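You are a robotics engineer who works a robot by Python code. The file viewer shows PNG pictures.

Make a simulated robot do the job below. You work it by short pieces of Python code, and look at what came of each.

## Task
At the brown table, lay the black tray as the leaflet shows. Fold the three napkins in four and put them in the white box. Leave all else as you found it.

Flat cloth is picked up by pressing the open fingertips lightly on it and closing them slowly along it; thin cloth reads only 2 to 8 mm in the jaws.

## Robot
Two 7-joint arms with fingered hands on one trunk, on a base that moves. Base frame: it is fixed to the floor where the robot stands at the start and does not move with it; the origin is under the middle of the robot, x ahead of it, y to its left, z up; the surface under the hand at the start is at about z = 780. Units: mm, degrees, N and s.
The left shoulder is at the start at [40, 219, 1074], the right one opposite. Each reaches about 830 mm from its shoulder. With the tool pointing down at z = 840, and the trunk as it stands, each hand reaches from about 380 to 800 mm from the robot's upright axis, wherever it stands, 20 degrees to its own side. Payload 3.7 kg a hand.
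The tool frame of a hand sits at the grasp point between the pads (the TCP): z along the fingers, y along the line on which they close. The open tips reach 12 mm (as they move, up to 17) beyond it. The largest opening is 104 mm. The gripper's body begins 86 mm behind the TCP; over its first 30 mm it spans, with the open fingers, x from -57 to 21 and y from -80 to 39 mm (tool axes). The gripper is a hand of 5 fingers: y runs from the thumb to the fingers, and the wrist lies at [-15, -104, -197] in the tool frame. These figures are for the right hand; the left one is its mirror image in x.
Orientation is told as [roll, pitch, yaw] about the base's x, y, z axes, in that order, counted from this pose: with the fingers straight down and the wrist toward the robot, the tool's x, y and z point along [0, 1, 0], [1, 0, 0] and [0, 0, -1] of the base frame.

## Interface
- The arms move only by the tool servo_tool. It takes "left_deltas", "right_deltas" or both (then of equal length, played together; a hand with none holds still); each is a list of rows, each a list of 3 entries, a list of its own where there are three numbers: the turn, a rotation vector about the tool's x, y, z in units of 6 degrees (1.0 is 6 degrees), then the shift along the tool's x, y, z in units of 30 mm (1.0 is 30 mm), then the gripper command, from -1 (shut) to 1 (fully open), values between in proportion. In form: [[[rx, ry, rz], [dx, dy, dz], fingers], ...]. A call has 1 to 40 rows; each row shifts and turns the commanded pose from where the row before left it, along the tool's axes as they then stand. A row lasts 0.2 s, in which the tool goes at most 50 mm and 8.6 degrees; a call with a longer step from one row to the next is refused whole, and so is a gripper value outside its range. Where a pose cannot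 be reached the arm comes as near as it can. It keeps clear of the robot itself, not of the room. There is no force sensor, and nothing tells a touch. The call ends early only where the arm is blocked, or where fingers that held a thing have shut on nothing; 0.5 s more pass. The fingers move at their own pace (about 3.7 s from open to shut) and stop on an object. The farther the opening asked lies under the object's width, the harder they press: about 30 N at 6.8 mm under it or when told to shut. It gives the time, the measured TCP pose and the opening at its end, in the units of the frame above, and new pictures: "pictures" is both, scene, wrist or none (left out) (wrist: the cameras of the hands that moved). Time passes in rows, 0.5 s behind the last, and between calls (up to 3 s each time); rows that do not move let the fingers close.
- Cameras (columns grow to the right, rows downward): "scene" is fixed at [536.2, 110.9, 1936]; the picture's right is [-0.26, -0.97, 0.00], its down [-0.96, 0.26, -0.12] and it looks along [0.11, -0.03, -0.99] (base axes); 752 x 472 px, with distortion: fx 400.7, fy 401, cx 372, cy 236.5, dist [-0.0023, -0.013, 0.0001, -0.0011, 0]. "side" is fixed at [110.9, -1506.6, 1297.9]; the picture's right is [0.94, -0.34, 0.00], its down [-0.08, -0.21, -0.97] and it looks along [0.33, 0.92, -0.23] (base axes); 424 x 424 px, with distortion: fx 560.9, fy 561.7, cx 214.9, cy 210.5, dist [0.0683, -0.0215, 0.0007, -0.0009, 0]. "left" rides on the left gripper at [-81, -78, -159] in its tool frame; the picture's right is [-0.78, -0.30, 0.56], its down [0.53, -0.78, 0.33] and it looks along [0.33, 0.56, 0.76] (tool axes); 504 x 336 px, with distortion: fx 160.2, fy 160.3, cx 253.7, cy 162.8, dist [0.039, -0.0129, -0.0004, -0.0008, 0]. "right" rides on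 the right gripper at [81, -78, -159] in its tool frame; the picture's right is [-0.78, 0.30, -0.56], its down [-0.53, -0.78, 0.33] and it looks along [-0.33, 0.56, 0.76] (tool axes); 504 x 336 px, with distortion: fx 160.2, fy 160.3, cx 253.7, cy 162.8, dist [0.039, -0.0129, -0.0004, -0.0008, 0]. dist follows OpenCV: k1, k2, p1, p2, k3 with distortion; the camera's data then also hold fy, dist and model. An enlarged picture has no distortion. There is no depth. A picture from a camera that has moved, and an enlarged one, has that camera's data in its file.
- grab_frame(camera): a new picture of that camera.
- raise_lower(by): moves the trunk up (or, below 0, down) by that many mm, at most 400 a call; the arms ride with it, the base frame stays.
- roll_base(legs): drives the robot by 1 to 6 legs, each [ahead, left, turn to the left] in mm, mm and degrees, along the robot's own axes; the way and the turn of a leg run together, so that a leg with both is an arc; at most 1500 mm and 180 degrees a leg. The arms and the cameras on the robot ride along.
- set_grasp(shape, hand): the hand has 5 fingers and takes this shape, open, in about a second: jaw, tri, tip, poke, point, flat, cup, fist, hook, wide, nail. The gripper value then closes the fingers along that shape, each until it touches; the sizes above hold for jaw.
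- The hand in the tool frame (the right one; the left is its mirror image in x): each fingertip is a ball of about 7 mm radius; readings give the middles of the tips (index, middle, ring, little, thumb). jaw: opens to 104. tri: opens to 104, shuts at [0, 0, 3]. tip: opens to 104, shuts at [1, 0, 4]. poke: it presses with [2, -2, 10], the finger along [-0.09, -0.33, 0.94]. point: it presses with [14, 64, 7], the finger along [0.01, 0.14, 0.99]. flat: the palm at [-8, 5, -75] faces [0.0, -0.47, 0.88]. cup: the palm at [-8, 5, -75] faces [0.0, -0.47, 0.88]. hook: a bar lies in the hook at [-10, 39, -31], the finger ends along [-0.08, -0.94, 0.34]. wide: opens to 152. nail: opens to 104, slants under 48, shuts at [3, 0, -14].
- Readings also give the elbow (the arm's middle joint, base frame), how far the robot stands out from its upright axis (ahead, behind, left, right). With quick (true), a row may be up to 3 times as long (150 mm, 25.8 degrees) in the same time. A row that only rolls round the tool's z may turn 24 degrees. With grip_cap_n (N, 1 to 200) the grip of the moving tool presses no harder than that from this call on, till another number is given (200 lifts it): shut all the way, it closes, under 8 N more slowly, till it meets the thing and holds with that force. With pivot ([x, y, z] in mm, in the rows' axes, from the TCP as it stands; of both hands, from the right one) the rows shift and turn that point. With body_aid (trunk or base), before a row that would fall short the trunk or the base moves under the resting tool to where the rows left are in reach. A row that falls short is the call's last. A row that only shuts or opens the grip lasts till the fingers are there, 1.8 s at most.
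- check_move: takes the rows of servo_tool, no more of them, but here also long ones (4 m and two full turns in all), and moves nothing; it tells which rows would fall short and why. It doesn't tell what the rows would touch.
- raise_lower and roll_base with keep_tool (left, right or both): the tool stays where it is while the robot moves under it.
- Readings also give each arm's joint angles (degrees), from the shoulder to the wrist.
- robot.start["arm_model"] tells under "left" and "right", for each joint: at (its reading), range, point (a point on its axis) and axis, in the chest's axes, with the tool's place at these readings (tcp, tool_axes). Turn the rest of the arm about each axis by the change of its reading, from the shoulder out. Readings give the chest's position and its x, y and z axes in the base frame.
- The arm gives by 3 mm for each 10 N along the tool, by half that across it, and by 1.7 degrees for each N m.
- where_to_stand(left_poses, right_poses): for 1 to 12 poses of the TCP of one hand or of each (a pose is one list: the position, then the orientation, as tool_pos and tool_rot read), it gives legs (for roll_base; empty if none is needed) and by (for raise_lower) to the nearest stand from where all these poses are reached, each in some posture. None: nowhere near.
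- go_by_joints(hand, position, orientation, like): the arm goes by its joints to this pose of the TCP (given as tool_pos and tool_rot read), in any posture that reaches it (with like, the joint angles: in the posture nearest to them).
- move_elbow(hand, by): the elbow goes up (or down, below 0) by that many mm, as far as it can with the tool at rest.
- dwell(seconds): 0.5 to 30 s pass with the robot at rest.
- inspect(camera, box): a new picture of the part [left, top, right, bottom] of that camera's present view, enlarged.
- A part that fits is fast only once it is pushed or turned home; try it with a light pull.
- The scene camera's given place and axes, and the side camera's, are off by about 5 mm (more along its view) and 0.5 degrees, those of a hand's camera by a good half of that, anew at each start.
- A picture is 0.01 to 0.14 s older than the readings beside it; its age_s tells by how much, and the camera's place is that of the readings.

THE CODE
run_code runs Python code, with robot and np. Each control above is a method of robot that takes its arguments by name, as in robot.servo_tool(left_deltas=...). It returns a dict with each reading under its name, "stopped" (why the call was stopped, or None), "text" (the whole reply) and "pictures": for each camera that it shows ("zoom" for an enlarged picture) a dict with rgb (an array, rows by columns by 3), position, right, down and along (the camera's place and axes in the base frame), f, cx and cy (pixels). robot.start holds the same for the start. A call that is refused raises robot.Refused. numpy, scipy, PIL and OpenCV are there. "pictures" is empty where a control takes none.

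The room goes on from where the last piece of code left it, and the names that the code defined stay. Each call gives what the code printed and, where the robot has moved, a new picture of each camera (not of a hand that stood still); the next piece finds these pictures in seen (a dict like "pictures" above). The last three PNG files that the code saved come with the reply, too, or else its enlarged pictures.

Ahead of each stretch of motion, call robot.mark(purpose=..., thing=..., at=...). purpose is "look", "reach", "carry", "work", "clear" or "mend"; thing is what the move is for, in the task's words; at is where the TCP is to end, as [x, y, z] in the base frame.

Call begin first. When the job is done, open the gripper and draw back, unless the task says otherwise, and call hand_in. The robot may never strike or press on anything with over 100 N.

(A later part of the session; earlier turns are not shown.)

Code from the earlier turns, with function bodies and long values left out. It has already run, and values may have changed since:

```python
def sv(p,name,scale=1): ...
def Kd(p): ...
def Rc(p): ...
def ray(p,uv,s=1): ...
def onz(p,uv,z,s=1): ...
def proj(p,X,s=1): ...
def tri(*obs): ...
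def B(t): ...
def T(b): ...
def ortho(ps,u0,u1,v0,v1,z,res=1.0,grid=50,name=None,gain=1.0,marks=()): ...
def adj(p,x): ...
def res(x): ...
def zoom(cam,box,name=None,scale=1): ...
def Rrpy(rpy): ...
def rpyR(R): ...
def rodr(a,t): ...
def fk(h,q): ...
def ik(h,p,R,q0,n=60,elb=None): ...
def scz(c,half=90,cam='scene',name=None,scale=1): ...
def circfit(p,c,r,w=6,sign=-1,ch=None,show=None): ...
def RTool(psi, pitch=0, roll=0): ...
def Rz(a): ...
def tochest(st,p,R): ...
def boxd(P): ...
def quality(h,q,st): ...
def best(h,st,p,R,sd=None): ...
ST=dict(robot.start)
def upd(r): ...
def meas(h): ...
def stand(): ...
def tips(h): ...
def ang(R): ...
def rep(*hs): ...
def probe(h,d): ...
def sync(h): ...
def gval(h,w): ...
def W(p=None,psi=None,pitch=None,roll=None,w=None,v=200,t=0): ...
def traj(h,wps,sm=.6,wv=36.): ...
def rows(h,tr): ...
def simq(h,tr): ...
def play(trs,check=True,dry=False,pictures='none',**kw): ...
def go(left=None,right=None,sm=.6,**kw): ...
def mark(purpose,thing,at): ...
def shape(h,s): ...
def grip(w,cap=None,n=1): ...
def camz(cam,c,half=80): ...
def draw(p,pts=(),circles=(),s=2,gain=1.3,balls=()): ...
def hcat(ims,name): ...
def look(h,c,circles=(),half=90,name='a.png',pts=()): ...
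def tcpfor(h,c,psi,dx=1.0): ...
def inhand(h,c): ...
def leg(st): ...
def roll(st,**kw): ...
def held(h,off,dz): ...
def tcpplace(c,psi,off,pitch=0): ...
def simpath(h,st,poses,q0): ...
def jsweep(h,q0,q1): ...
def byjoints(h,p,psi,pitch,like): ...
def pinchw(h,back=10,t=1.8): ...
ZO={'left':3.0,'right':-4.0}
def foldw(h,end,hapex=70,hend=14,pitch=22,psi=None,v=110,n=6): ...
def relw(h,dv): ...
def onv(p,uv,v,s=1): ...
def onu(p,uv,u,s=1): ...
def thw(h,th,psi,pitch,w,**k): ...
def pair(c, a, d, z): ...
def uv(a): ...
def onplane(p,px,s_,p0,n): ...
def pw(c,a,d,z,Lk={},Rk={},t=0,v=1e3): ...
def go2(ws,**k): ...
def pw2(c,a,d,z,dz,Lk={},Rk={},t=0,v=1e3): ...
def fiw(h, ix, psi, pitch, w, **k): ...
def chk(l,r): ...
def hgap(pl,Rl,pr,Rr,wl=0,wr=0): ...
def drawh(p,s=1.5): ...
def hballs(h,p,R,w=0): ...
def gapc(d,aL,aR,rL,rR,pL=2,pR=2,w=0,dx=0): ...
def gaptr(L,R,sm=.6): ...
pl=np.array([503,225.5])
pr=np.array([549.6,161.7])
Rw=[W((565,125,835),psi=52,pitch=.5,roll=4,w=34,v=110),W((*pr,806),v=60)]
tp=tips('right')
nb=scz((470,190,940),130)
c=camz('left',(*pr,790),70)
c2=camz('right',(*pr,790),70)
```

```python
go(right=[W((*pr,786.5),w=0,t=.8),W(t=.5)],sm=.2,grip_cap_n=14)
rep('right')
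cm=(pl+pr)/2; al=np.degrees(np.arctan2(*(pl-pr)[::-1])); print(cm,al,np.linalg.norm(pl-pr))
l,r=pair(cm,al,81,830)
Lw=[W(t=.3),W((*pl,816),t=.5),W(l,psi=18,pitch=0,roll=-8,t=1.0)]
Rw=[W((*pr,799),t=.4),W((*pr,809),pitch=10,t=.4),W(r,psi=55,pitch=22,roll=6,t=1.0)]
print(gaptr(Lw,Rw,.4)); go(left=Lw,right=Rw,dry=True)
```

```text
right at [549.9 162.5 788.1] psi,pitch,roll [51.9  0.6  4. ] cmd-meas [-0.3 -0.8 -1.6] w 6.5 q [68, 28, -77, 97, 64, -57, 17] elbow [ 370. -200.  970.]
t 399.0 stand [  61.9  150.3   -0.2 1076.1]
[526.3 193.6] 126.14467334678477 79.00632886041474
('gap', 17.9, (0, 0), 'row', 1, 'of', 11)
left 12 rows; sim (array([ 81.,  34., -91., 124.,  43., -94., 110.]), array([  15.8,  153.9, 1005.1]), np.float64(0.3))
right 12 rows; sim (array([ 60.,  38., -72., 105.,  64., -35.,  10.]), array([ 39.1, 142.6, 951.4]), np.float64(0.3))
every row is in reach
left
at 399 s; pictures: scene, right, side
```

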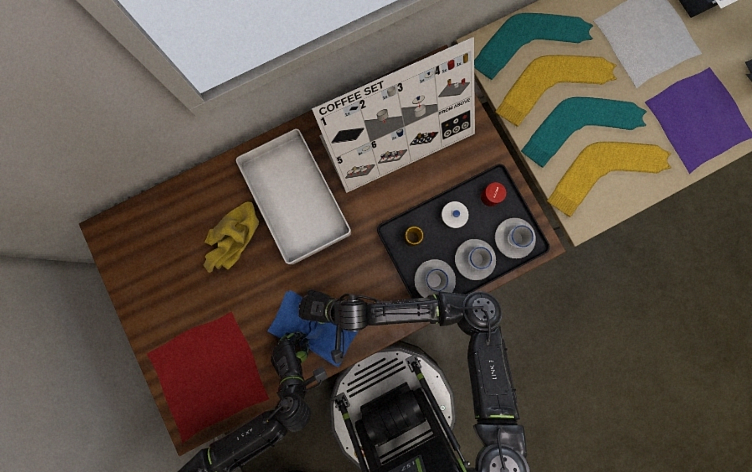

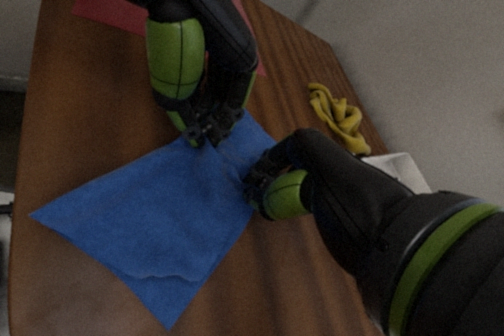

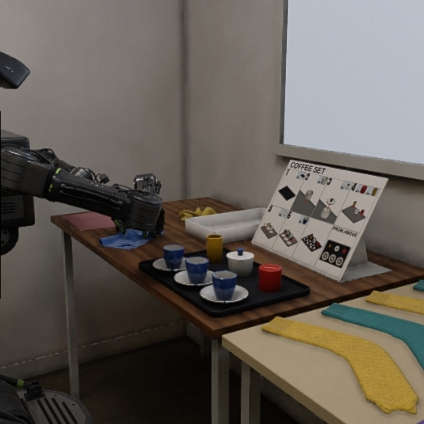

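```python
mark('work','blue napkin, second fold',(526,194,950))
l,r=pair(cm,al,81,850); Lw[-1]['p']=l; Rw[-1]['p']=r
go(left=Lw,right=Rw,sm=.4)
rep('left','right')
c=camz('left',(*cm,810),110); c2=camz('right',(*cm,810),110)
hcat([draw(c,s=1.8),draw(c2,s=1.8)],'a.png')
s=scz((*cm,820),110,cam='side'); sv(draw(s),'b.png')
```

```text
left at [502.7 226.5 852.1] psi,pitch,roll [18.1  0.1 -8. ] cmd-meas [-0.3 -0.2  0.9] w 4.6 q [84, 34, -90, 125, 46, -96, 110] elbow [ 376.  527. 1048.]
right at [550.5 161.1 846.3] psi,pitch,roll [54.8 21.9  6. ] cmd-meas [-0.3 -0.2 -0.3] w 5.4 q [62, 38, -72, 107, 65, -38, 12] elbow [ 334. -251.  963.]
t 401.5 stand [  61.9  150.3   -0.2 1076.9]
at 402 s; pictures: scene, right, left, side, a.png, b.png
```

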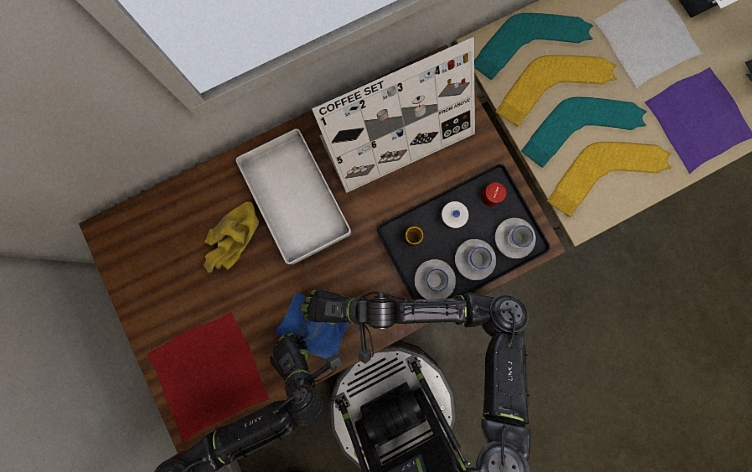

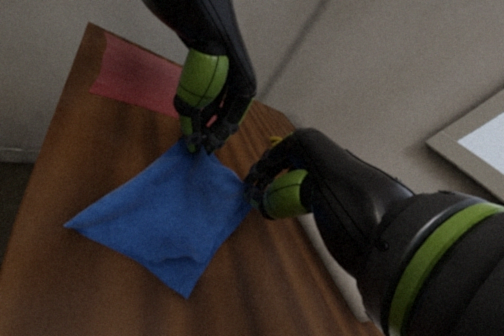

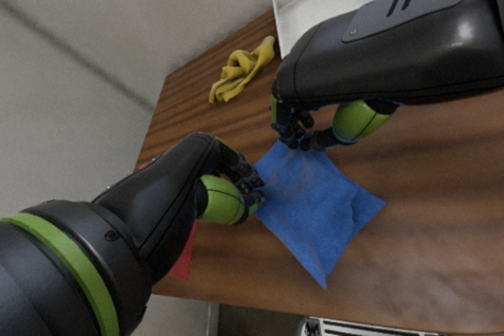

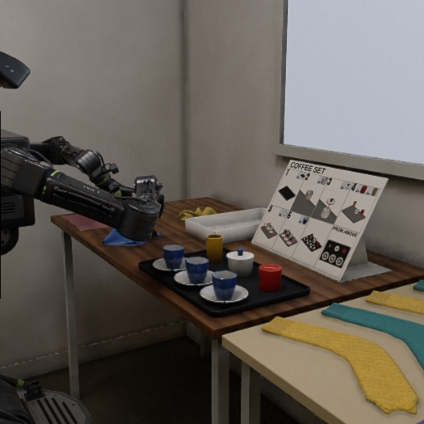

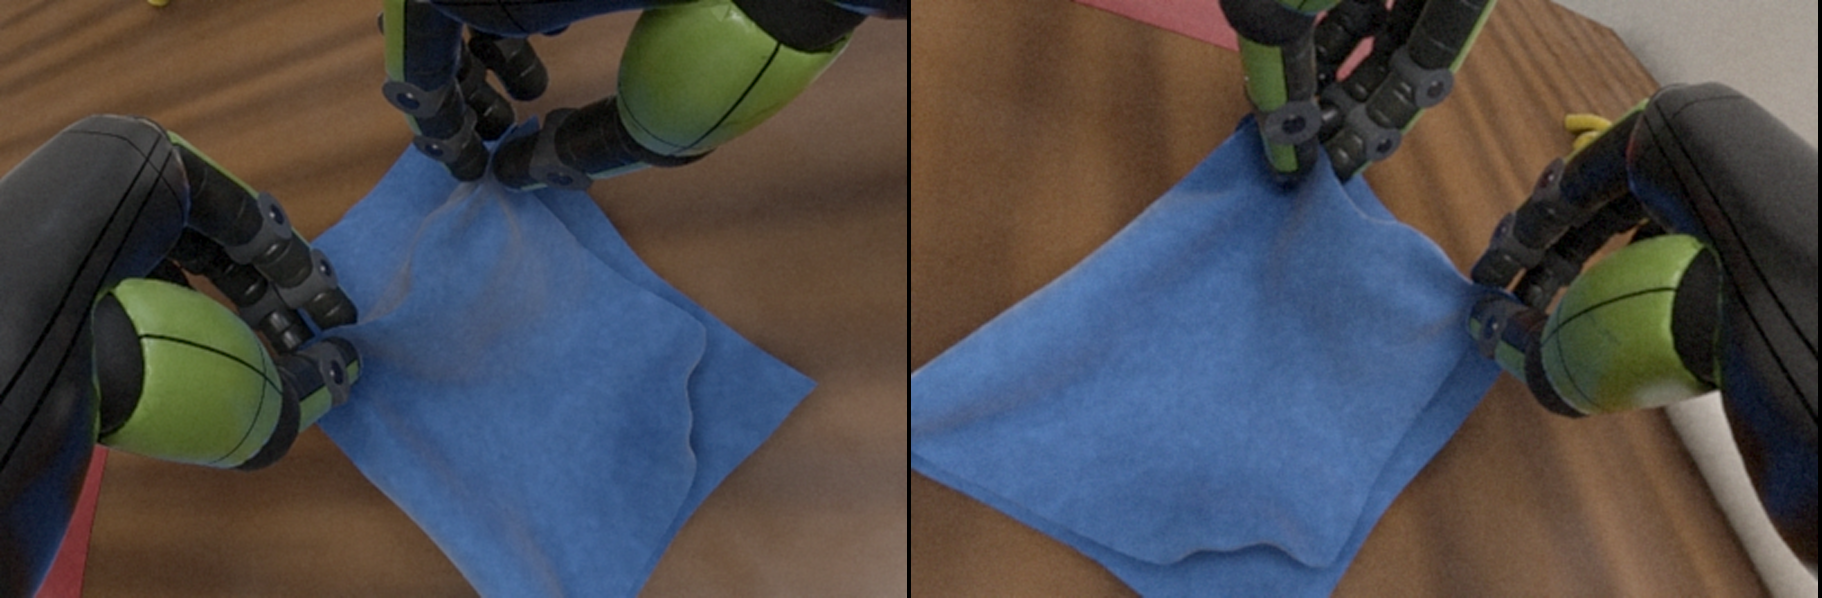

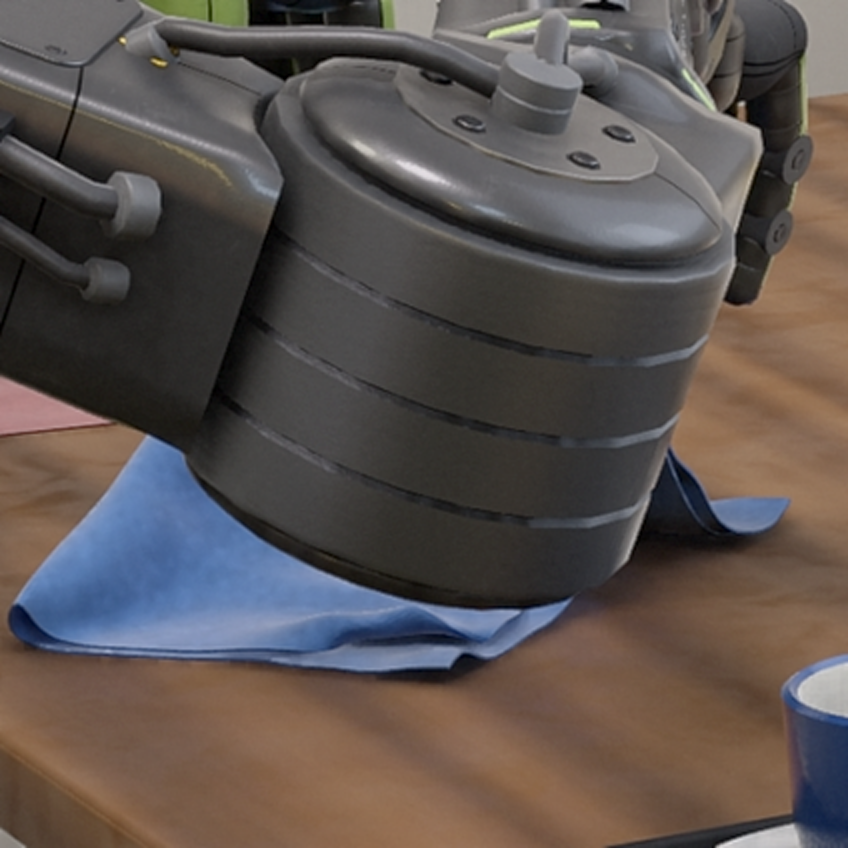

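```python
def simpath3(h,st,poses,q0):
    q=np.array(q0,float); out=[]; prev=None
    for x in poses:
        x=np.array(x,float); xs=[x] if prev is None else [prev+(x-prev)*t for t in np.linspace(0,1,7)[1:]]
        em=0
        for y in xs:
            q,e,P=ik(h,*tochest(st,y[:3],RTool(*y[3:6])),q,150); em=max(em,e)
        el=Rz(st[2])@P[3]+[st[0],st[1],st[3]]
        prev=x; out.append((q.round().astype(int).tolist(),np.round(quality(h,q,st)).astype(int).tolist()[:2],el.round().astype(int).tolist(),round(float(em),1)))
    return out
for st in [(200,75,0,1076),(220,75,0,1076),(220,100,0,1076)]:
    print(st)
    seq=[((700,75),990,5),((1008,75),918,22),((885,75),805,8)]
    Lp=[(*pair(c,90,82,z)[0],-18,p,-7) for c,z,p in seq]; Rp=[(*pair(c,90,82,z)[1],18,p+21,6) for c,z,p in seq]
    for o in simpath3('left',st,Lp,ST['left_joint angles']): print('  L',o)
    for o in simpath3('right',st,Rp,ST['right_joint angles']): print('  R',o)
print([gapc(82,18,18,7,6,p,p+21) for p in (0,8,22)])
s=zoom('side',[0,130,120,424]); sv(draw(s,s=2,gain=1.6,pts=[(379,v,z) for v in (-100,75,250) for z in (750,780)]),'a.png')
print(ST['text'][-900:] if 'text' in ST else ST.keys())
```

```text
(200, 75, 0, 1076)
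  L ([97, 36, -80, 109, 69, -73, 61], [35, 157], [505, 462, 1116], 0.0)
  L ([87, -3, -78, 10, 96, -30, -14], [8, 99], [547, 217, 1072], 81.9)
  L ([81, -8, -62, 5, 76, -49, -13], [3, 93], [549, 233, 1038], 44.9)
  R ([69, 36, -58, 125, 34, -78, 60], [19, 159], [493, -317, 991], 0.0)
  R ([78, 8, -79, 35, 47, -6, 33], [31, 116], [549, -173, 1013], 0.1)
  R ([56, 21, -61, 73, 21, -33, 43], [44, 126], [493, -244, 914], 0.1)
(220, 75, 0, 1076)
  L ([98, 37, -80, 114, 68, -75, 64], [30, 159], [521, 467, 1117], 0.1)
  L ([86, 2, -74, 22, 82, -33, -2], [20, 106], [576, 284, 1058], 0.2)
  L ([79, 21, -88, 67, 60, -42, 40], [44, 134], [556, 388, 1020], 0.1)
  R ([69, 36, -58, 129, 34, -81, 62], [15, 159], [511, -319, 989], 0.1)
  R ([72, 13, -67, 47, 29, -14, 40], [36, 121], [559, -199, 987], 0.2)
  R ([54, 24, -62, 80, 18, -36, 48], [47, 130], [506, -258, 911], 0.1)
(220, 100, 0, 1076)
  L ([98, 32, -80, 112, 67, -76, 66], [32, 152], [534, 471, 1118], 0.1)
  L ([86, -4, -72, 14, 83, -32, -6], [12, 98], [573, 274, 1064], 0.2)
  L ([79, 18, -89, 65, 59, -43, 42], [41, 128], [562, 394, 1020], 0.1)
  R ([68, 41, -57, 131, 36, -78, 60], [13, 168], [494, -318, 994], 0.0)
  R ([72, 16, -68, 49, 35, -12, 36], [39, 127], [556, -192, 989], 0.2)
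  R ([54, 27, -61, 81, 21, -34, 45], [50, 137], [498, -250, 912], 0.1)
[(np.float64(36.1), (0, 0)), (np.float64(42.1), (0, 0)), (np.float64(48.3), (12, 11))]
-6.1, 9.0, 4.6], [10.7, 8.1, 2.5], [28.0, 4.1, 0.5], [42.5, 6.4, -11.9], [-1.0, -5.1, 1.1]]
left_joint angles: [83.9, 33.6, -90.1, 125.0, 46.2, -95.7, 110.4]
left_elbow: [256.0, 595.0, 1048.0]
right_tool_pos: [504.0, 273.8, 846.3]
right_tool_rot: [6.0, -21.9, 67.0]
right_grip_width: 5.4
right_shape: jaw
right_fingertips: [[4.9, 10.1, 3.7], [-10.6, 8.7, 2.9], [-28.2, 5.5, 0.7], [-43.4, 8.0, -11.6], [0.9, -4.2, 0.1]]
right_joint angles: [62.5, 38.3, -71.5, 106.9, 65.0, -37.5, 11.9]
right_elbow: [379.9, -175.0, 962.9]
left joints allow a turn about the tool's z of: [260.0, -70.0]
right joints allow a turn about the tool's z of: [160.0, -170.0]
trunk travel left (down, up): [-315.0, 157.0]
robot x, y, heading: [28.7, 160.0, 12.0]
stands out: [550.0, 390.0, 440.0, 470.0]
chest position: [30.0, 159.7, 1076.9]
chest axes: [[0.978, 0.2085, -0.002], [-0.2085, 0.978, 0.0002], [0.002, 0.0002, 1.0]]
at 402 s; pictures: a.png
```

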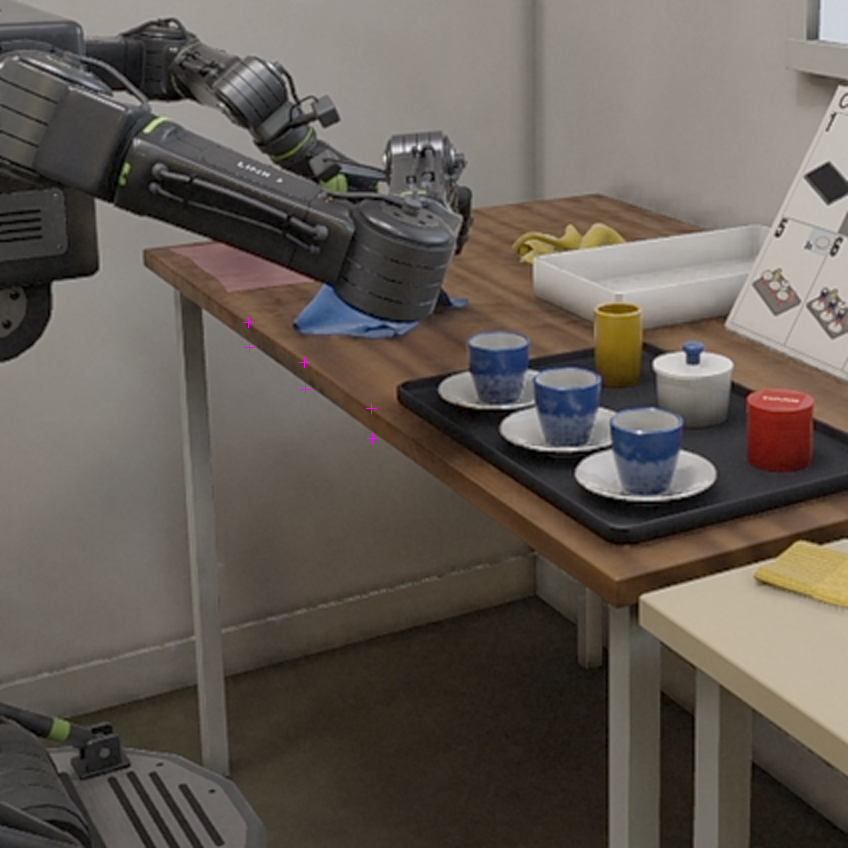

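```python
for st in [(250,85,0,1076),(250,85,0,1150),(250,85,0,1200)]:
    print(st)
    seq=[((720,75),1000,0),((1008,75),918,14),((885,75),805,-3)]
    Lp=[(*pair(c,90,82,z)[0],-18,p,-7) for c,z,p in seq]; Rp=[(*pair(c,90,82,z)[1],18,p+19,6) for c,z,p in seq]
    for o in simpath3('left',st,Lp,ST['left_joint angles']): print('  L',o)
    for o in simpath3('right',st,Rp,ST['right_joint angles']): print('  R',o)
print([gapc(82,18,18,7,6,p,p+19) for p in (-3,0,14)])
```

```text
(250, 85, 0, 1076)
  L ([99, 33, -78, 110, 74, -79, 63], [34, 153], [560, 460, 1125], 0.3)
  L ([87, 4, -76, 30, 76, -43, 9], [27, 110], [606, 306, 1066], 0.2)
  L ([80, 18, -85, 65, 68, -55, 35], [41, 129], [592, 381, 1025], 0.1)
  R ([75, 37, -58, 127, 46, -85, 62], [17, 162], [546, -314, 1020], 0.2)
  R ([73, 17, -65, 57, 42, -29, 31], [40, 129], [586, -213, 993], 0.1)
  R ([61, 27, -68, 83, 35, -48, 43], [50, 139], [549, -261, 943], 0.0)
(250, 85, 0, 1150)
  L ([93, 35, -84, 114, 65, -73, 67], [30, 156], [559, 468, 1166], 0.1)
  L ([81, 3, -79, 26, 80, -35, 6], [24, 106], [603, 297, 1106], 0.3)
  L ([75, 15, -91, 59, 67, -46, 35], [38, 123], [589, 368, 1070], 0.1)
  R ([63, 38, -61, 129, 33, -79, 61], [15, 161], [524, -319, 1041], 0.0)
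  R ([68, 15, -69, 52, 37, -20, 35], [38, 123], [579, -202, 1040], 0.1)
  R ([55, 24, -69, 76, 29, -39, 44], [47, 130], [537, -248, 986], 0.0)
(250, 85, 0, 1200)
  L ([88, 35, -89, 115, 58, -69, 70], [29, 157], [559, 469, 1194], 0.0)
  L ([77, -3, -78, 14, 88, -30, -8], [12, 96], [597, 264, 1136], 0.2)
  L ([72, 12, -95, 52, 69, -39, 33], [35, 116], [587, 351, 1101], 0.3)
  R ([54, 39, -62, 128, 25, -74, 61], [16, 159], [505, -321, 1058], 0.0)
  R ([65, 13, -73, 44, 34, -12, 39], [36, 116], [576, -187, 1075], 0.3)
  R ([52, 21, -70, 68, 26, -33, 45], [44, 123], [530, -234, 1018], 0.0)
[(np.float64(27.5), (0, 0)), (np.float64(29.5), (0, 0)), (np.float64(40.8), (0, 0))]
at 402 s; pictures: none, as the robot has not moved
```

```python
def pq(c,al,d,z,pL,pR,t,aL=18,aR=18,rL=7,rR=6):
    l,r=pair(c,al,d,z); return W(l,al-90-aL,pL,-rL,t=t,v=1e3),W(r,al-90+aR,pR,rR,t=t,v=1e3)
ws=[pq(cm,al,82,918,0,21,1.0),pq((535,170),110,83,932,0,20,.8),pq((545,140),90,83,935,0,20,.9)]
print(gaptr([w[0] for w in ws],[w[1] for w in ws])); go2(ws,dry=True)
go2(ws,sm=.6)
mark('carry','blue napkin',(885,75,805))
upd(robot.raise_lower(by=72)); sync('left'); sync('right')
rep('left','right')
c=camz('left',(545,140,940),110); c2=camz('right',(545,140,940),110)
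hcat([draw(c,s=1.8),draw(c2,s=1.8)],'a.png')
s=scz((545,140,940),110,cam='side'); sv(draw(s),'b.png')
```

```text
('gap', 36.9, (0, 0), 'row', 11, 'of', 17)
left 17 rows; sim (array([ 91.,  34., -81., 111.,  65., -75.,  63.]), array([  15.8,  153.8, 1050.1]), np.float64(0.3))
right 17 rows; sim (array([ 68.,  40., -65., 126.,  35., -75.,  63.]), array([ 17.6, 159.4, 962.6]), np.float64(0.3))
every row is in reach
left 
left at [ 545.1  182.1 1008.8] psi,pitch,roll [-17.9  -0.   -7.1] cmd-meas [-0.2  0.6  1. ] w 4.6 q [91, 34, -81, 112, 65, -75, 64] elbow [ 376.  530. 1157.]
right at [ 545.5   98.7 1002.4] psi,pitch,roll [18.  20.   5.9] cmd-meas [-0.4  0.2  1.3] w 5.1 q [69, 40, -66, 127, 35, -75, 64] elbow [ 341. -261. 1065.]
t 406.9 stand [  61.9  150.3   -0.2 1147.1]
at 407 s; pictures: scene, right, left, side, a.png, b.png
```

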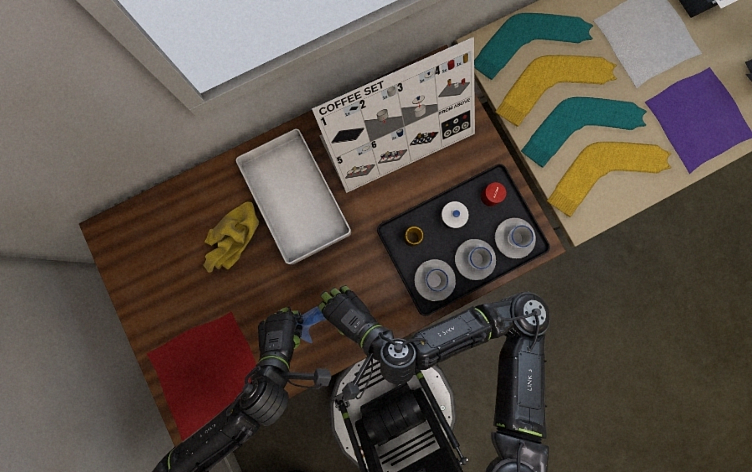

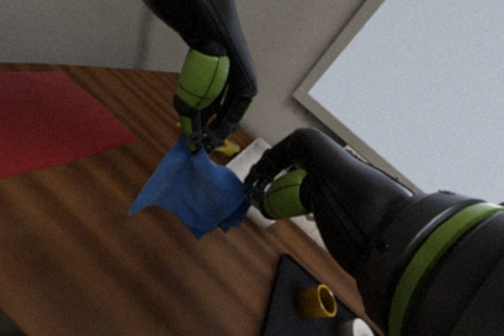

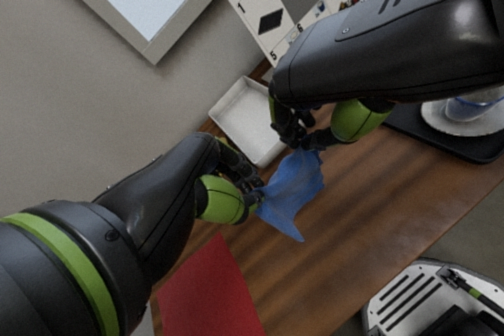

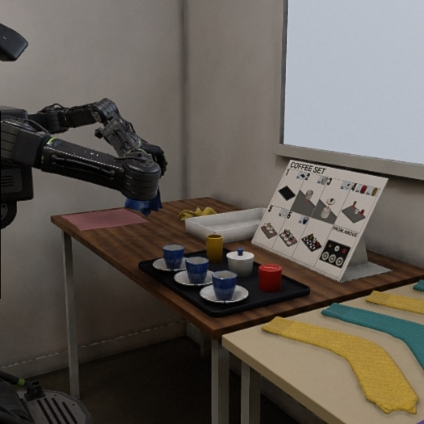

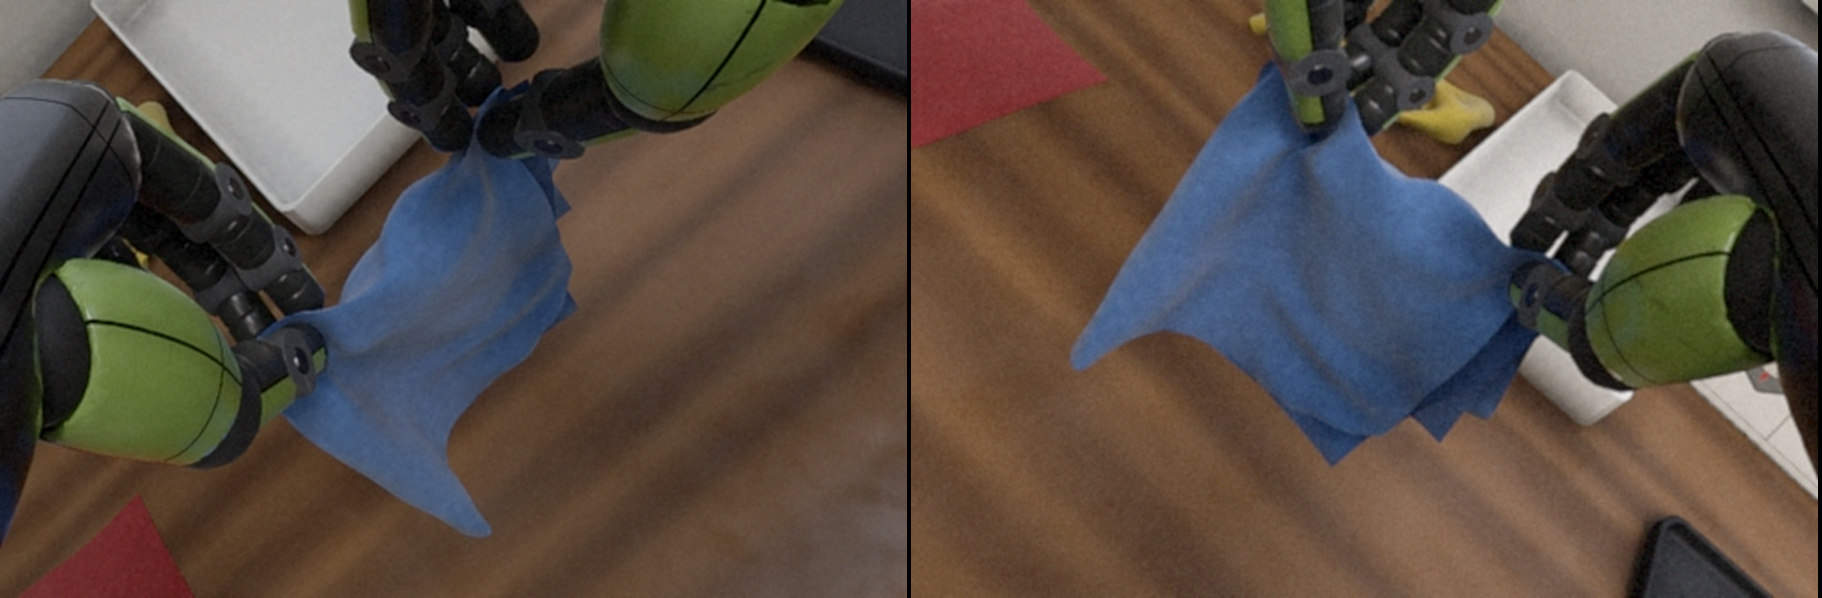

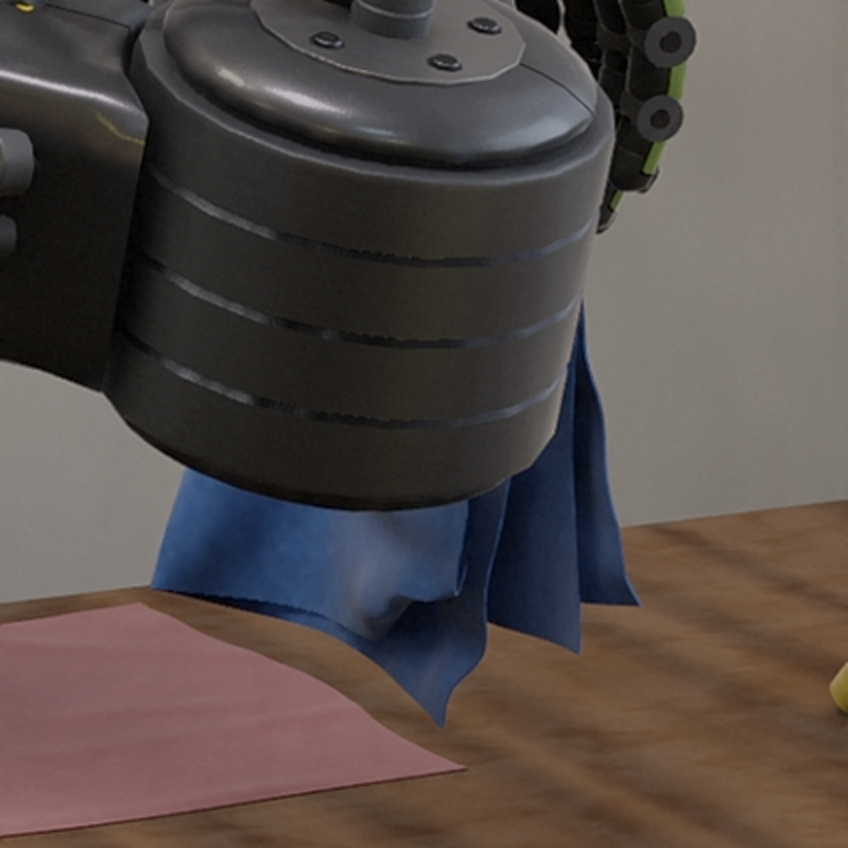

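```python
roll((250,85,0))
rep('left','right')
ws=[pq((790,80),90,83,1002,18,20,.8,25,25,13,13),pq((900,77),90,83,985,40,18,1.0,22,22,9,9),pq((975,75),90,83,950,42,20,.8,18,18,7,6)]
print(gaptr([w[0] for w in ws],[w[1] for w in ws])); go2(ws,dry=True)
bx=scz((880,85,800),260); ortho(bx,640,1100,-100,300,832,.6,grid=40,name='a.png',gain=1.0)
```

```text
left at [ 734.3  119.1 1009.3] psi,pitch,roll [-17.8  -0.   -7.1] cmd-meas [-0.3  0.6  0.3] w 4.6 q [91, 34, -81, 112, 65, -75, 64] elbow [ 564.  467. 1158.]
right at [ 734.6   36.1 1003.2] psi,pitch,roll [18.3 20.   5.9] cmd-meas [-0.1  0.3 -0.1] w 5.1 q [69, 40, -66, 127, 35, -75, 64] elbow [ 532. -324. 1066.]
t 409.5 stand [ 249.6   87.3    0.  1147.3]
('gap', 35.6, (0, 0), 'row', 1, 'of', 16)
left 16 rows; sim (array([ 65.,  22., -69.,  70.,   7., -23.,  64.]), array([  33. ,  129.3, 1027.4]), np.float64(0.2))
right 16 rows; sim (array([ 74.,  18., -69.,  59.,  51., -40.,  28.]), array([  18.4,  130.8, 1063.8]), np.float64(0.2))
every row is in reach
left
at 410 s; pictures: scene, right, left, side, a.png
```

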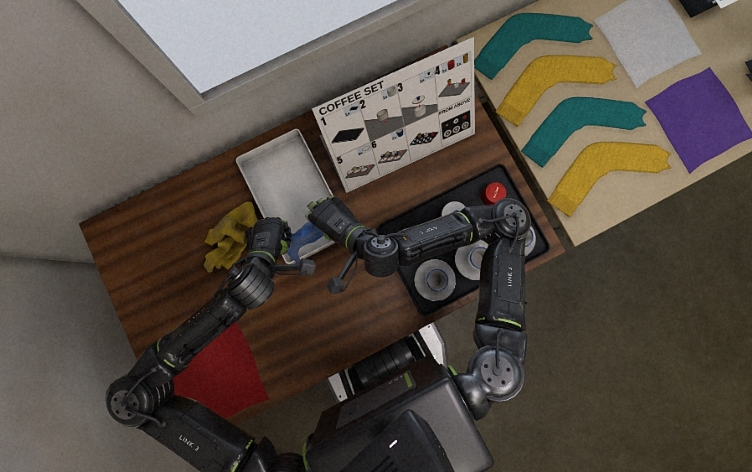

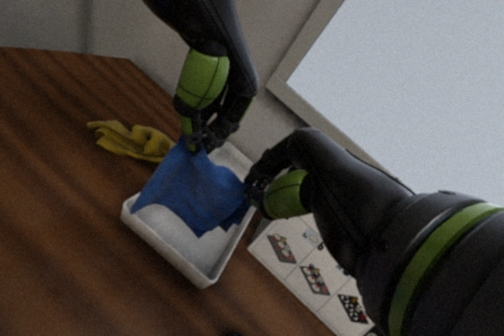

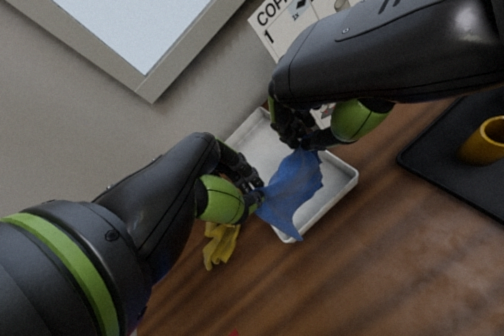

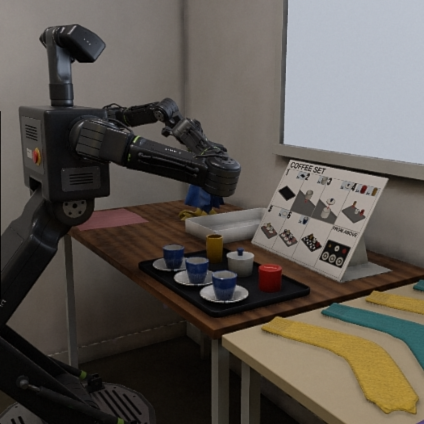

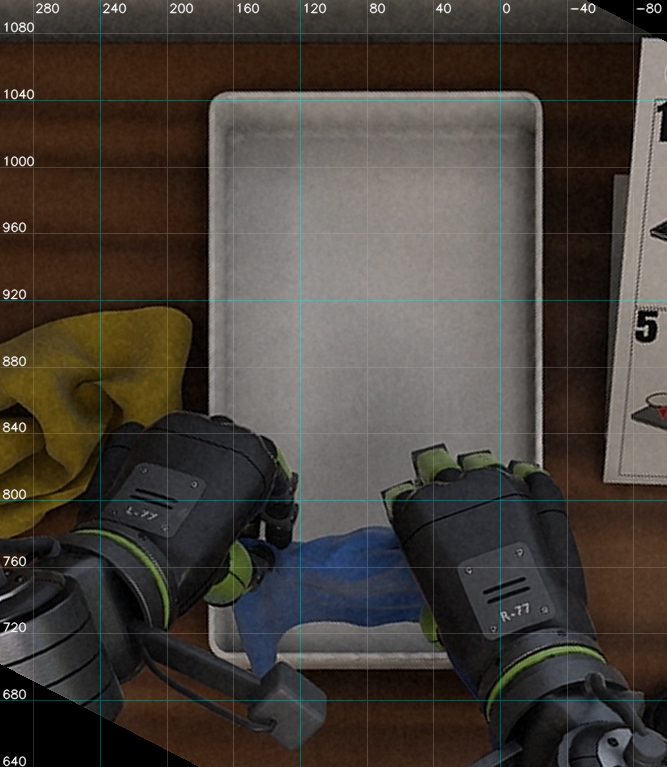

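```python
def rectd(P,o,a,b):
    o,a,b=[np.array(x,float) for x in (o,a,b)]; d=P-o
    s=np.clip(d@a/(a@a),0,1); t=np.clip(d@b/(b@b),0,1)
    return np.linalg.norm(d-s[:,None]*a-t[:,None]*b,axis=1)
OBS={'leaflet':((820,-63,780),(156,-4,268),(0,-430,0)),'boxR':((707,-22,780),(337,0,0),(0,0,55)),'boxL':((707,172,780),(337,0,0),(0,0,55)),'boxN':((708,-22,780),(0,194,0),(0,0,55)),'boxF':((1043,-22,780),(0,194,0),(0,0,55)),'wall':((1105,-600,700),(0,1500,0),(0,0,900)),'lwall':((-500,900,0),(1700,0,0),(0,0,2000))}
def clear(L,R,sm=.6):
    out={}
    for h,w in (('left',L),('right',R)):
        if not w: continue
        for x in traj(h,w,sm):
            P,r=hballs(h,x[:3]-[0,0,ZO[h]],RTool(*x[3:6]),(x[6]+1)*52)
            for k,o in OBS.items():
                d=float((rectd(P,*o)-r).min()); out[h[0]+':'+k]=min(out.get(h[0]+':'+k,1e9),round(d))
    return {k:v for k,v in out.items() if v<45}
def chk2(ws,sm=.6):
    L=[w[0] for w in ws]; R=[w[1] for w in ws]; print(gaptr(L,R,sm),clear(L,R,sm)); go2(ws,dry=True)
ws=[pq((790,80),90,83,1002,18,20,.8,25,25,13,13),pq((900,77),90,83,985,40,18,1.0,22,22,9,9),pq((975,75),90,83,950,42,20,.8,18,18,7,6)]
chk2(ws+[pq((990,75),90,83,915,42,20,.5),pq((880,75),90,83,803,36,16,1.5)])
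go2(ws,sm=.6)
upd(robot.dwell(seconds=.5))
rep('left','right')
c=camz('left',(975,75,880),130); c2=camz('right',(975,75,880),130)
hcat([draw(c,s=1.8),draw(c2,s=1.8)],'a.png')
s=scz((975,75,890),110,cam='side'); sv(draw(s),'b.png')
bx=scz((950,85,850),160); sv(draw(bx,s=1.4),'c.png')
```

```text
('gap', 35.6, (0, 0), 'row', 1, 'of', 26) {'l:boxL': 2, 'l:boxN': 29, 'r:leaflet': 19, 'r:boxR': 6}
left 26 rows; sim (array([ 42.,  24., -62.,  81., -11., -26.,  68.]), array([ 33. , 119.1, 933. ]), np.float64(0.2))
right 26 rows; sim (array([ 56.,  25., -71.,  77.,  29., -39.,  47.]), array([ 18.4, 126.1, 987.2]), np.float64(0.2))
every row is in reach
left 
left at [975.1 116.4 952.1] psi,pitch,roll [-17.7  41.9  -7.4] cmd-meas [-0.1  0.1  0.9] w 4.3 q [64, 22, -68, 72, 8, -24, 63] elbow [ 564.  409. 1023.]
right at [975.6  33.8 945.7] psi,pitch,roll [18.1 19.9  6.1] cmd-meas [-0.6 -0.3  0.3] w 5.1 q [74, 19, -68, 62, 50, -42, 29] elbow [ 587. -219. 1069.]
t 415.8 stand [ 249.6   87.2    0.  1146.9]
at 416 s; pictures: scene, right, left, side, a.png, b.png, c.png
```

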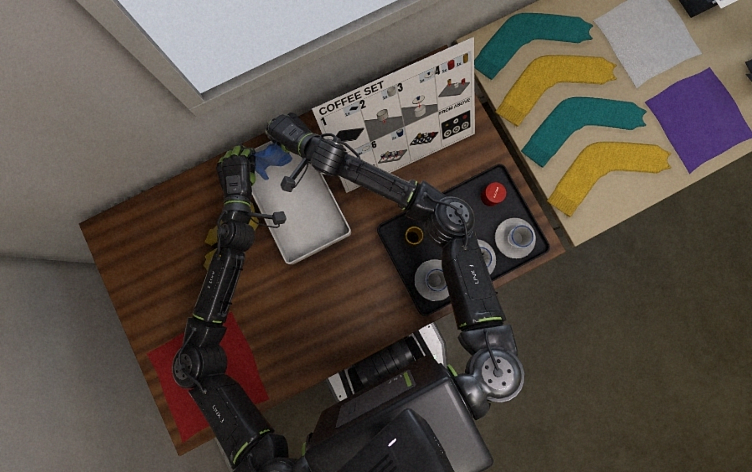

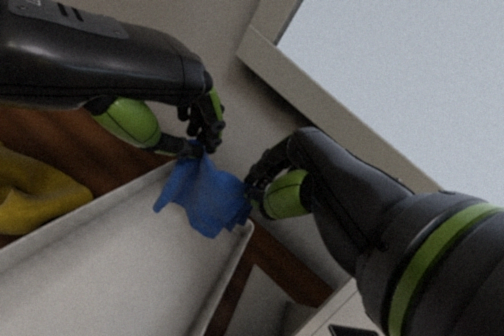

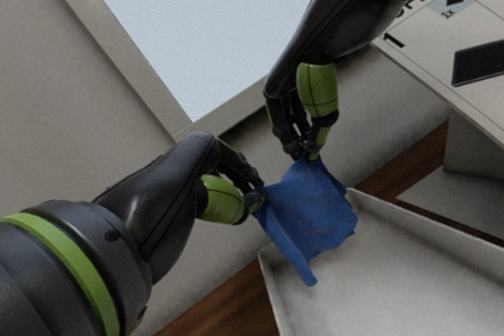

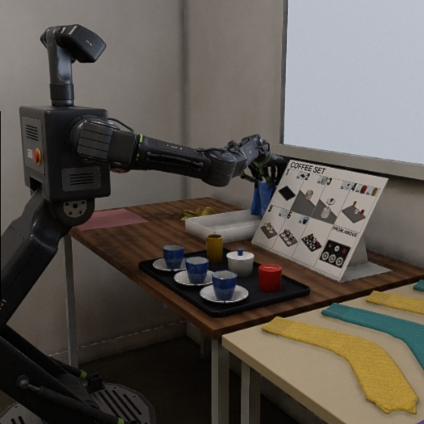

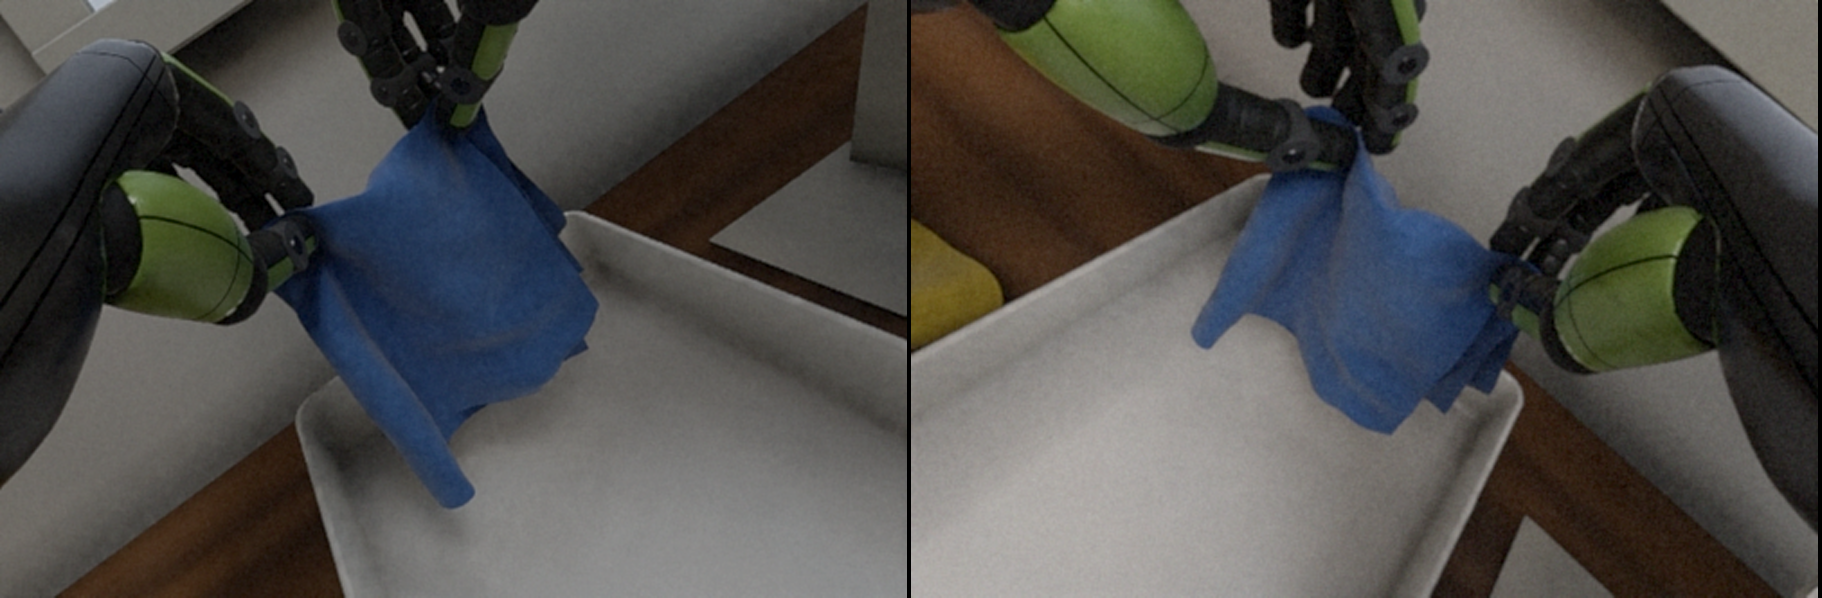

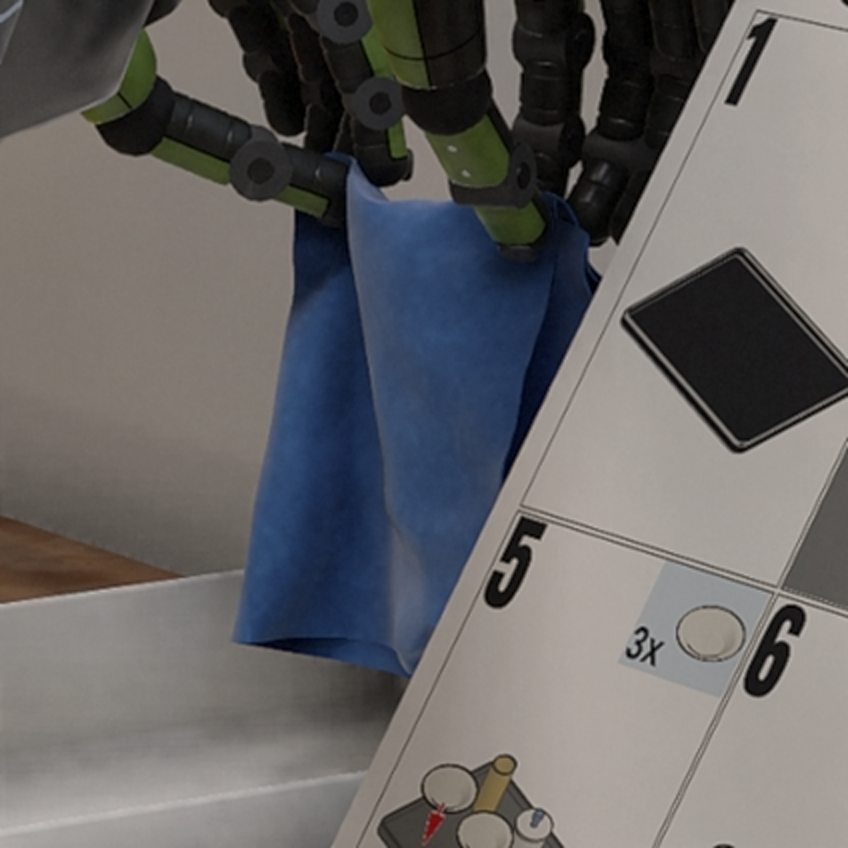

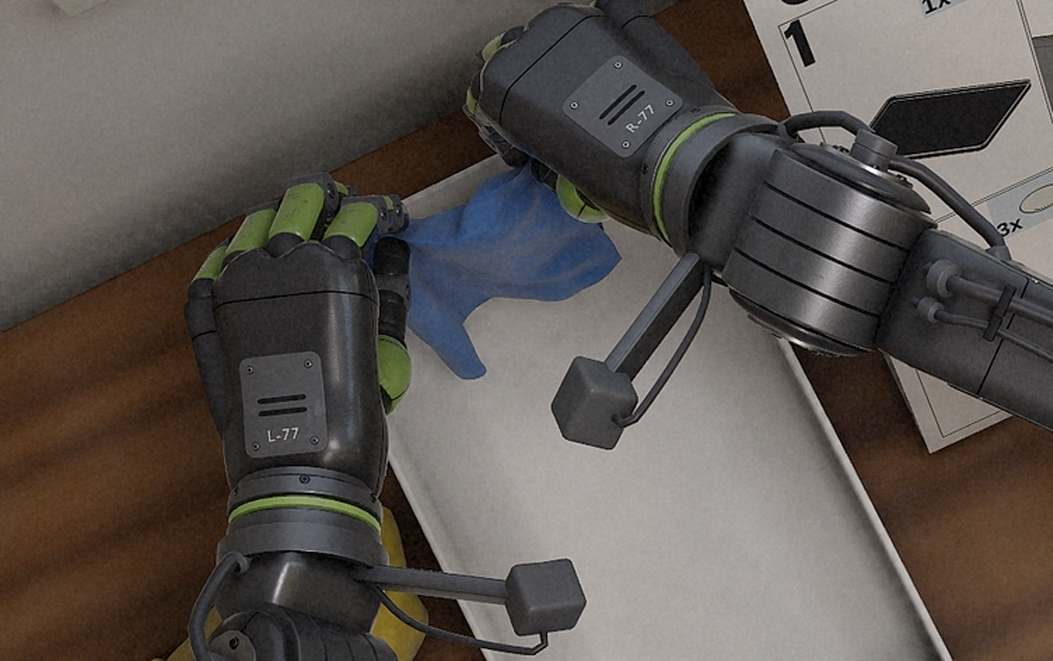

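```python
X,e=tri((c,(460,503),1.8),(c2,(1204-911,345),1.8),(s,(235,641),2)); print('tube tip',T(X).round(),e)
X,e=tri((c,(586,348),1.8),(c2,(1444-911,412),1.8)); print('corner',T(X).round(),e)
X,e=tri((c,(597,305),1.8),(c2,(1391-911,434),1.8)); print('near top corner',T(X).round(),e)
for a_,r_,pL,pR in [(10,2,36,14),(6,0,38,12),(8,0,34,10),(4,0,36,10)]:
    w=pq((880,75),90,83,803,pL,pR,1,a_,a_,r_,r_); l,r=w[0]['p'],w[1]['p']
    out={}
    for h,p,R in (('left',l,RTool(-a_,pL,-r_)),('right',r,RTool(a_,pR,r_))):
        for ww in (0,26):
            P,rr=hballs(h,p-[0,0,ZO[h]],R,ww); out[h,ww]=[round(float((rectd(P,*OBS[k])-rr).min())) for k in ('boxL','boxR','boxN')]+[round(float((P[:,2]-rr).min()))]
    print(a_,r_,pL,pR,gapc(83,a_,a_,r_,r_,pL,pR),out)
```

```text
tube tip [946. 118. 827.] [3.6, 3.7, 0.2]
corner [1090.  -14.  689.] [2.1, 2.1]
near top corner [955.  29. 856.] [1.6, 1.6]
10 2 36 14 (np.float64(35.9), (0, 0)) {('left', 0): [3, 87, 21, 788], ('left', 26): [6, 87, 21, 780], ('right', 0): [117, 5, 89, 790], ('right', 26): [115, 7, 89, 787]}
6 0 38 12 (np.float64(25.6), (77, 0)) {('left', 0): [3, 67, 18, 788], ('left', 26): [5, 67, 18, 780], ('right', 0): [113, 5, 95, 790], ('right', 26): [113, 6, 95, 788]}
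8 0 34 10 (np.float64(23.9), (77, 0)) {('left', 0): [3, 78, 28, 788], ('left', 26): [6, 78, 28, 781], ('right', 0): [116, 5, 101, 791], ('right', 26): [115, 7, 101, 788]}
4 0 36 10 (np.float64(22.0), (77, 0)) {('left', 0): [3, 65, 23, 788], ('left', 26): [5, 65, 23, 780], ('right', 0): [115, 4, 101, 791], ('right', 26): [115, 5, 101, 788]}
at 416 s; pictures: none, as the robot has not moved
```

```python
from scipy.optimize import minimize
def endcl(x,u=875,z=806,d=80,pL=34,pR=13,verbose=False):
    aL,aR,rL,rR,cv=x; l,r=pair((u,cv),90,d,z); o=[]
    for h,p,R in (('left',l,RTool(-aL,pL,-rL)),('right',r,RTool(aR,pR,rR))):
        o.append(min(float((rectd(P,*OBS[k])-rr).min()) for ww in (0,24) for P,rr in [hballs(h,p-[0,0,ZO[h]],R,ww)] for k in ('boxL','boxR','boxN')))
    g=gapc(d,aL,aR,rL,rR,pL,pR)[0]
    if verbose: print(np.round(x,1),np.round(o,1),g)
    return -min(min(o),g*.5)+.02*(abs(aL)+abs(aR)+abs(rL)+abs(rR))
best=min((minimize(endcl,x0,method='Nelder-Mead',options=dict(maxfev=500)) for x0 in ([12,25,0,2,73],[20,30,-4,0,70],[15,35,-8,-4,70])),key=lambda r:r.fun)
endcl(best.x,verbose=True)
for x in ([14,26,-2,0,72],[16,28,-4,0,72],[18,30,-5,0,71]): endcl(x,verbose=True)
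```

```text
[27.5 34.5 -2.6 -0.  72. ] [13.7 13.7] 28.4
[14 26 -2  0 72] [10.2 10.1] 25.8
[16 28 -4  0 72] [11.3 10.9] 29.3
[18 30 -5  0 71] [12.9 10.7] 28.4
at 416 s; pictures: none, as the robot has not moved
```

```python
ws=[pq((992,73),90,83,921,44,20,.7,16,22,2,4),pq((968,72),90,82,900,44,20,.5,16,24,0,3),pq((940,72),90,82,877,42,19,.5,16,26,-2,2)]
chk2(ws,.4)
go2(ws,sm=.4)
rep('left','right')
c=camz('left',(965,75,820),130); c2=camz('right',(965,75,820),130)
hcat([draw(c,s=1.8),draw(c2,s=1.8)],'a.png')
s=scz((950,75,850),100,cam='side'); sv(draw(s),'b.png')
bx=scz((950,85,820),160); sv(draw(bx,s=1.4),'c.png')
```

```text
('gap', 37.5, (0, 0), 'row', 10, 'of', 11) {'r:leaflet': 17}
left 12 rows; sim (array([ 49.,  17., -60.,  76., -17., -35.,  67.]), array([ 38.3, 110. , 955. ]), np.float64(0.2))
right 12 rows; sim (array([ 67.,  22., -71.,  66.,  49., -36.,  23.]), array([  38.3,  125.5, 1033.7]), np.float64(0.3))
every row is in reach
left 
left at [940.1 112.4 879.1] psi,pitch,roll [-15.6  42.1   1.6] cmd-meas [-0.1  0.6  0.9] w 4.3 q [49, 18, -60, 77, -18, -36, 68] elbow [529. 385. 954.]
right at [940.5  30.7 872.9] psi,pitch,roll [25.8 19.1  2.1] cmd-meas [-0.5  0.3  0.1] w 5.1 q [67, 23, -71, 68, 48, -36, 26] elbow [ 568. -239. 1035.]
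t 418.2 stand [ 249.6   87.2    0.  1146.9]
at 420 s; pictures: scene, right, left, side, a.png, b.png, c.png
```

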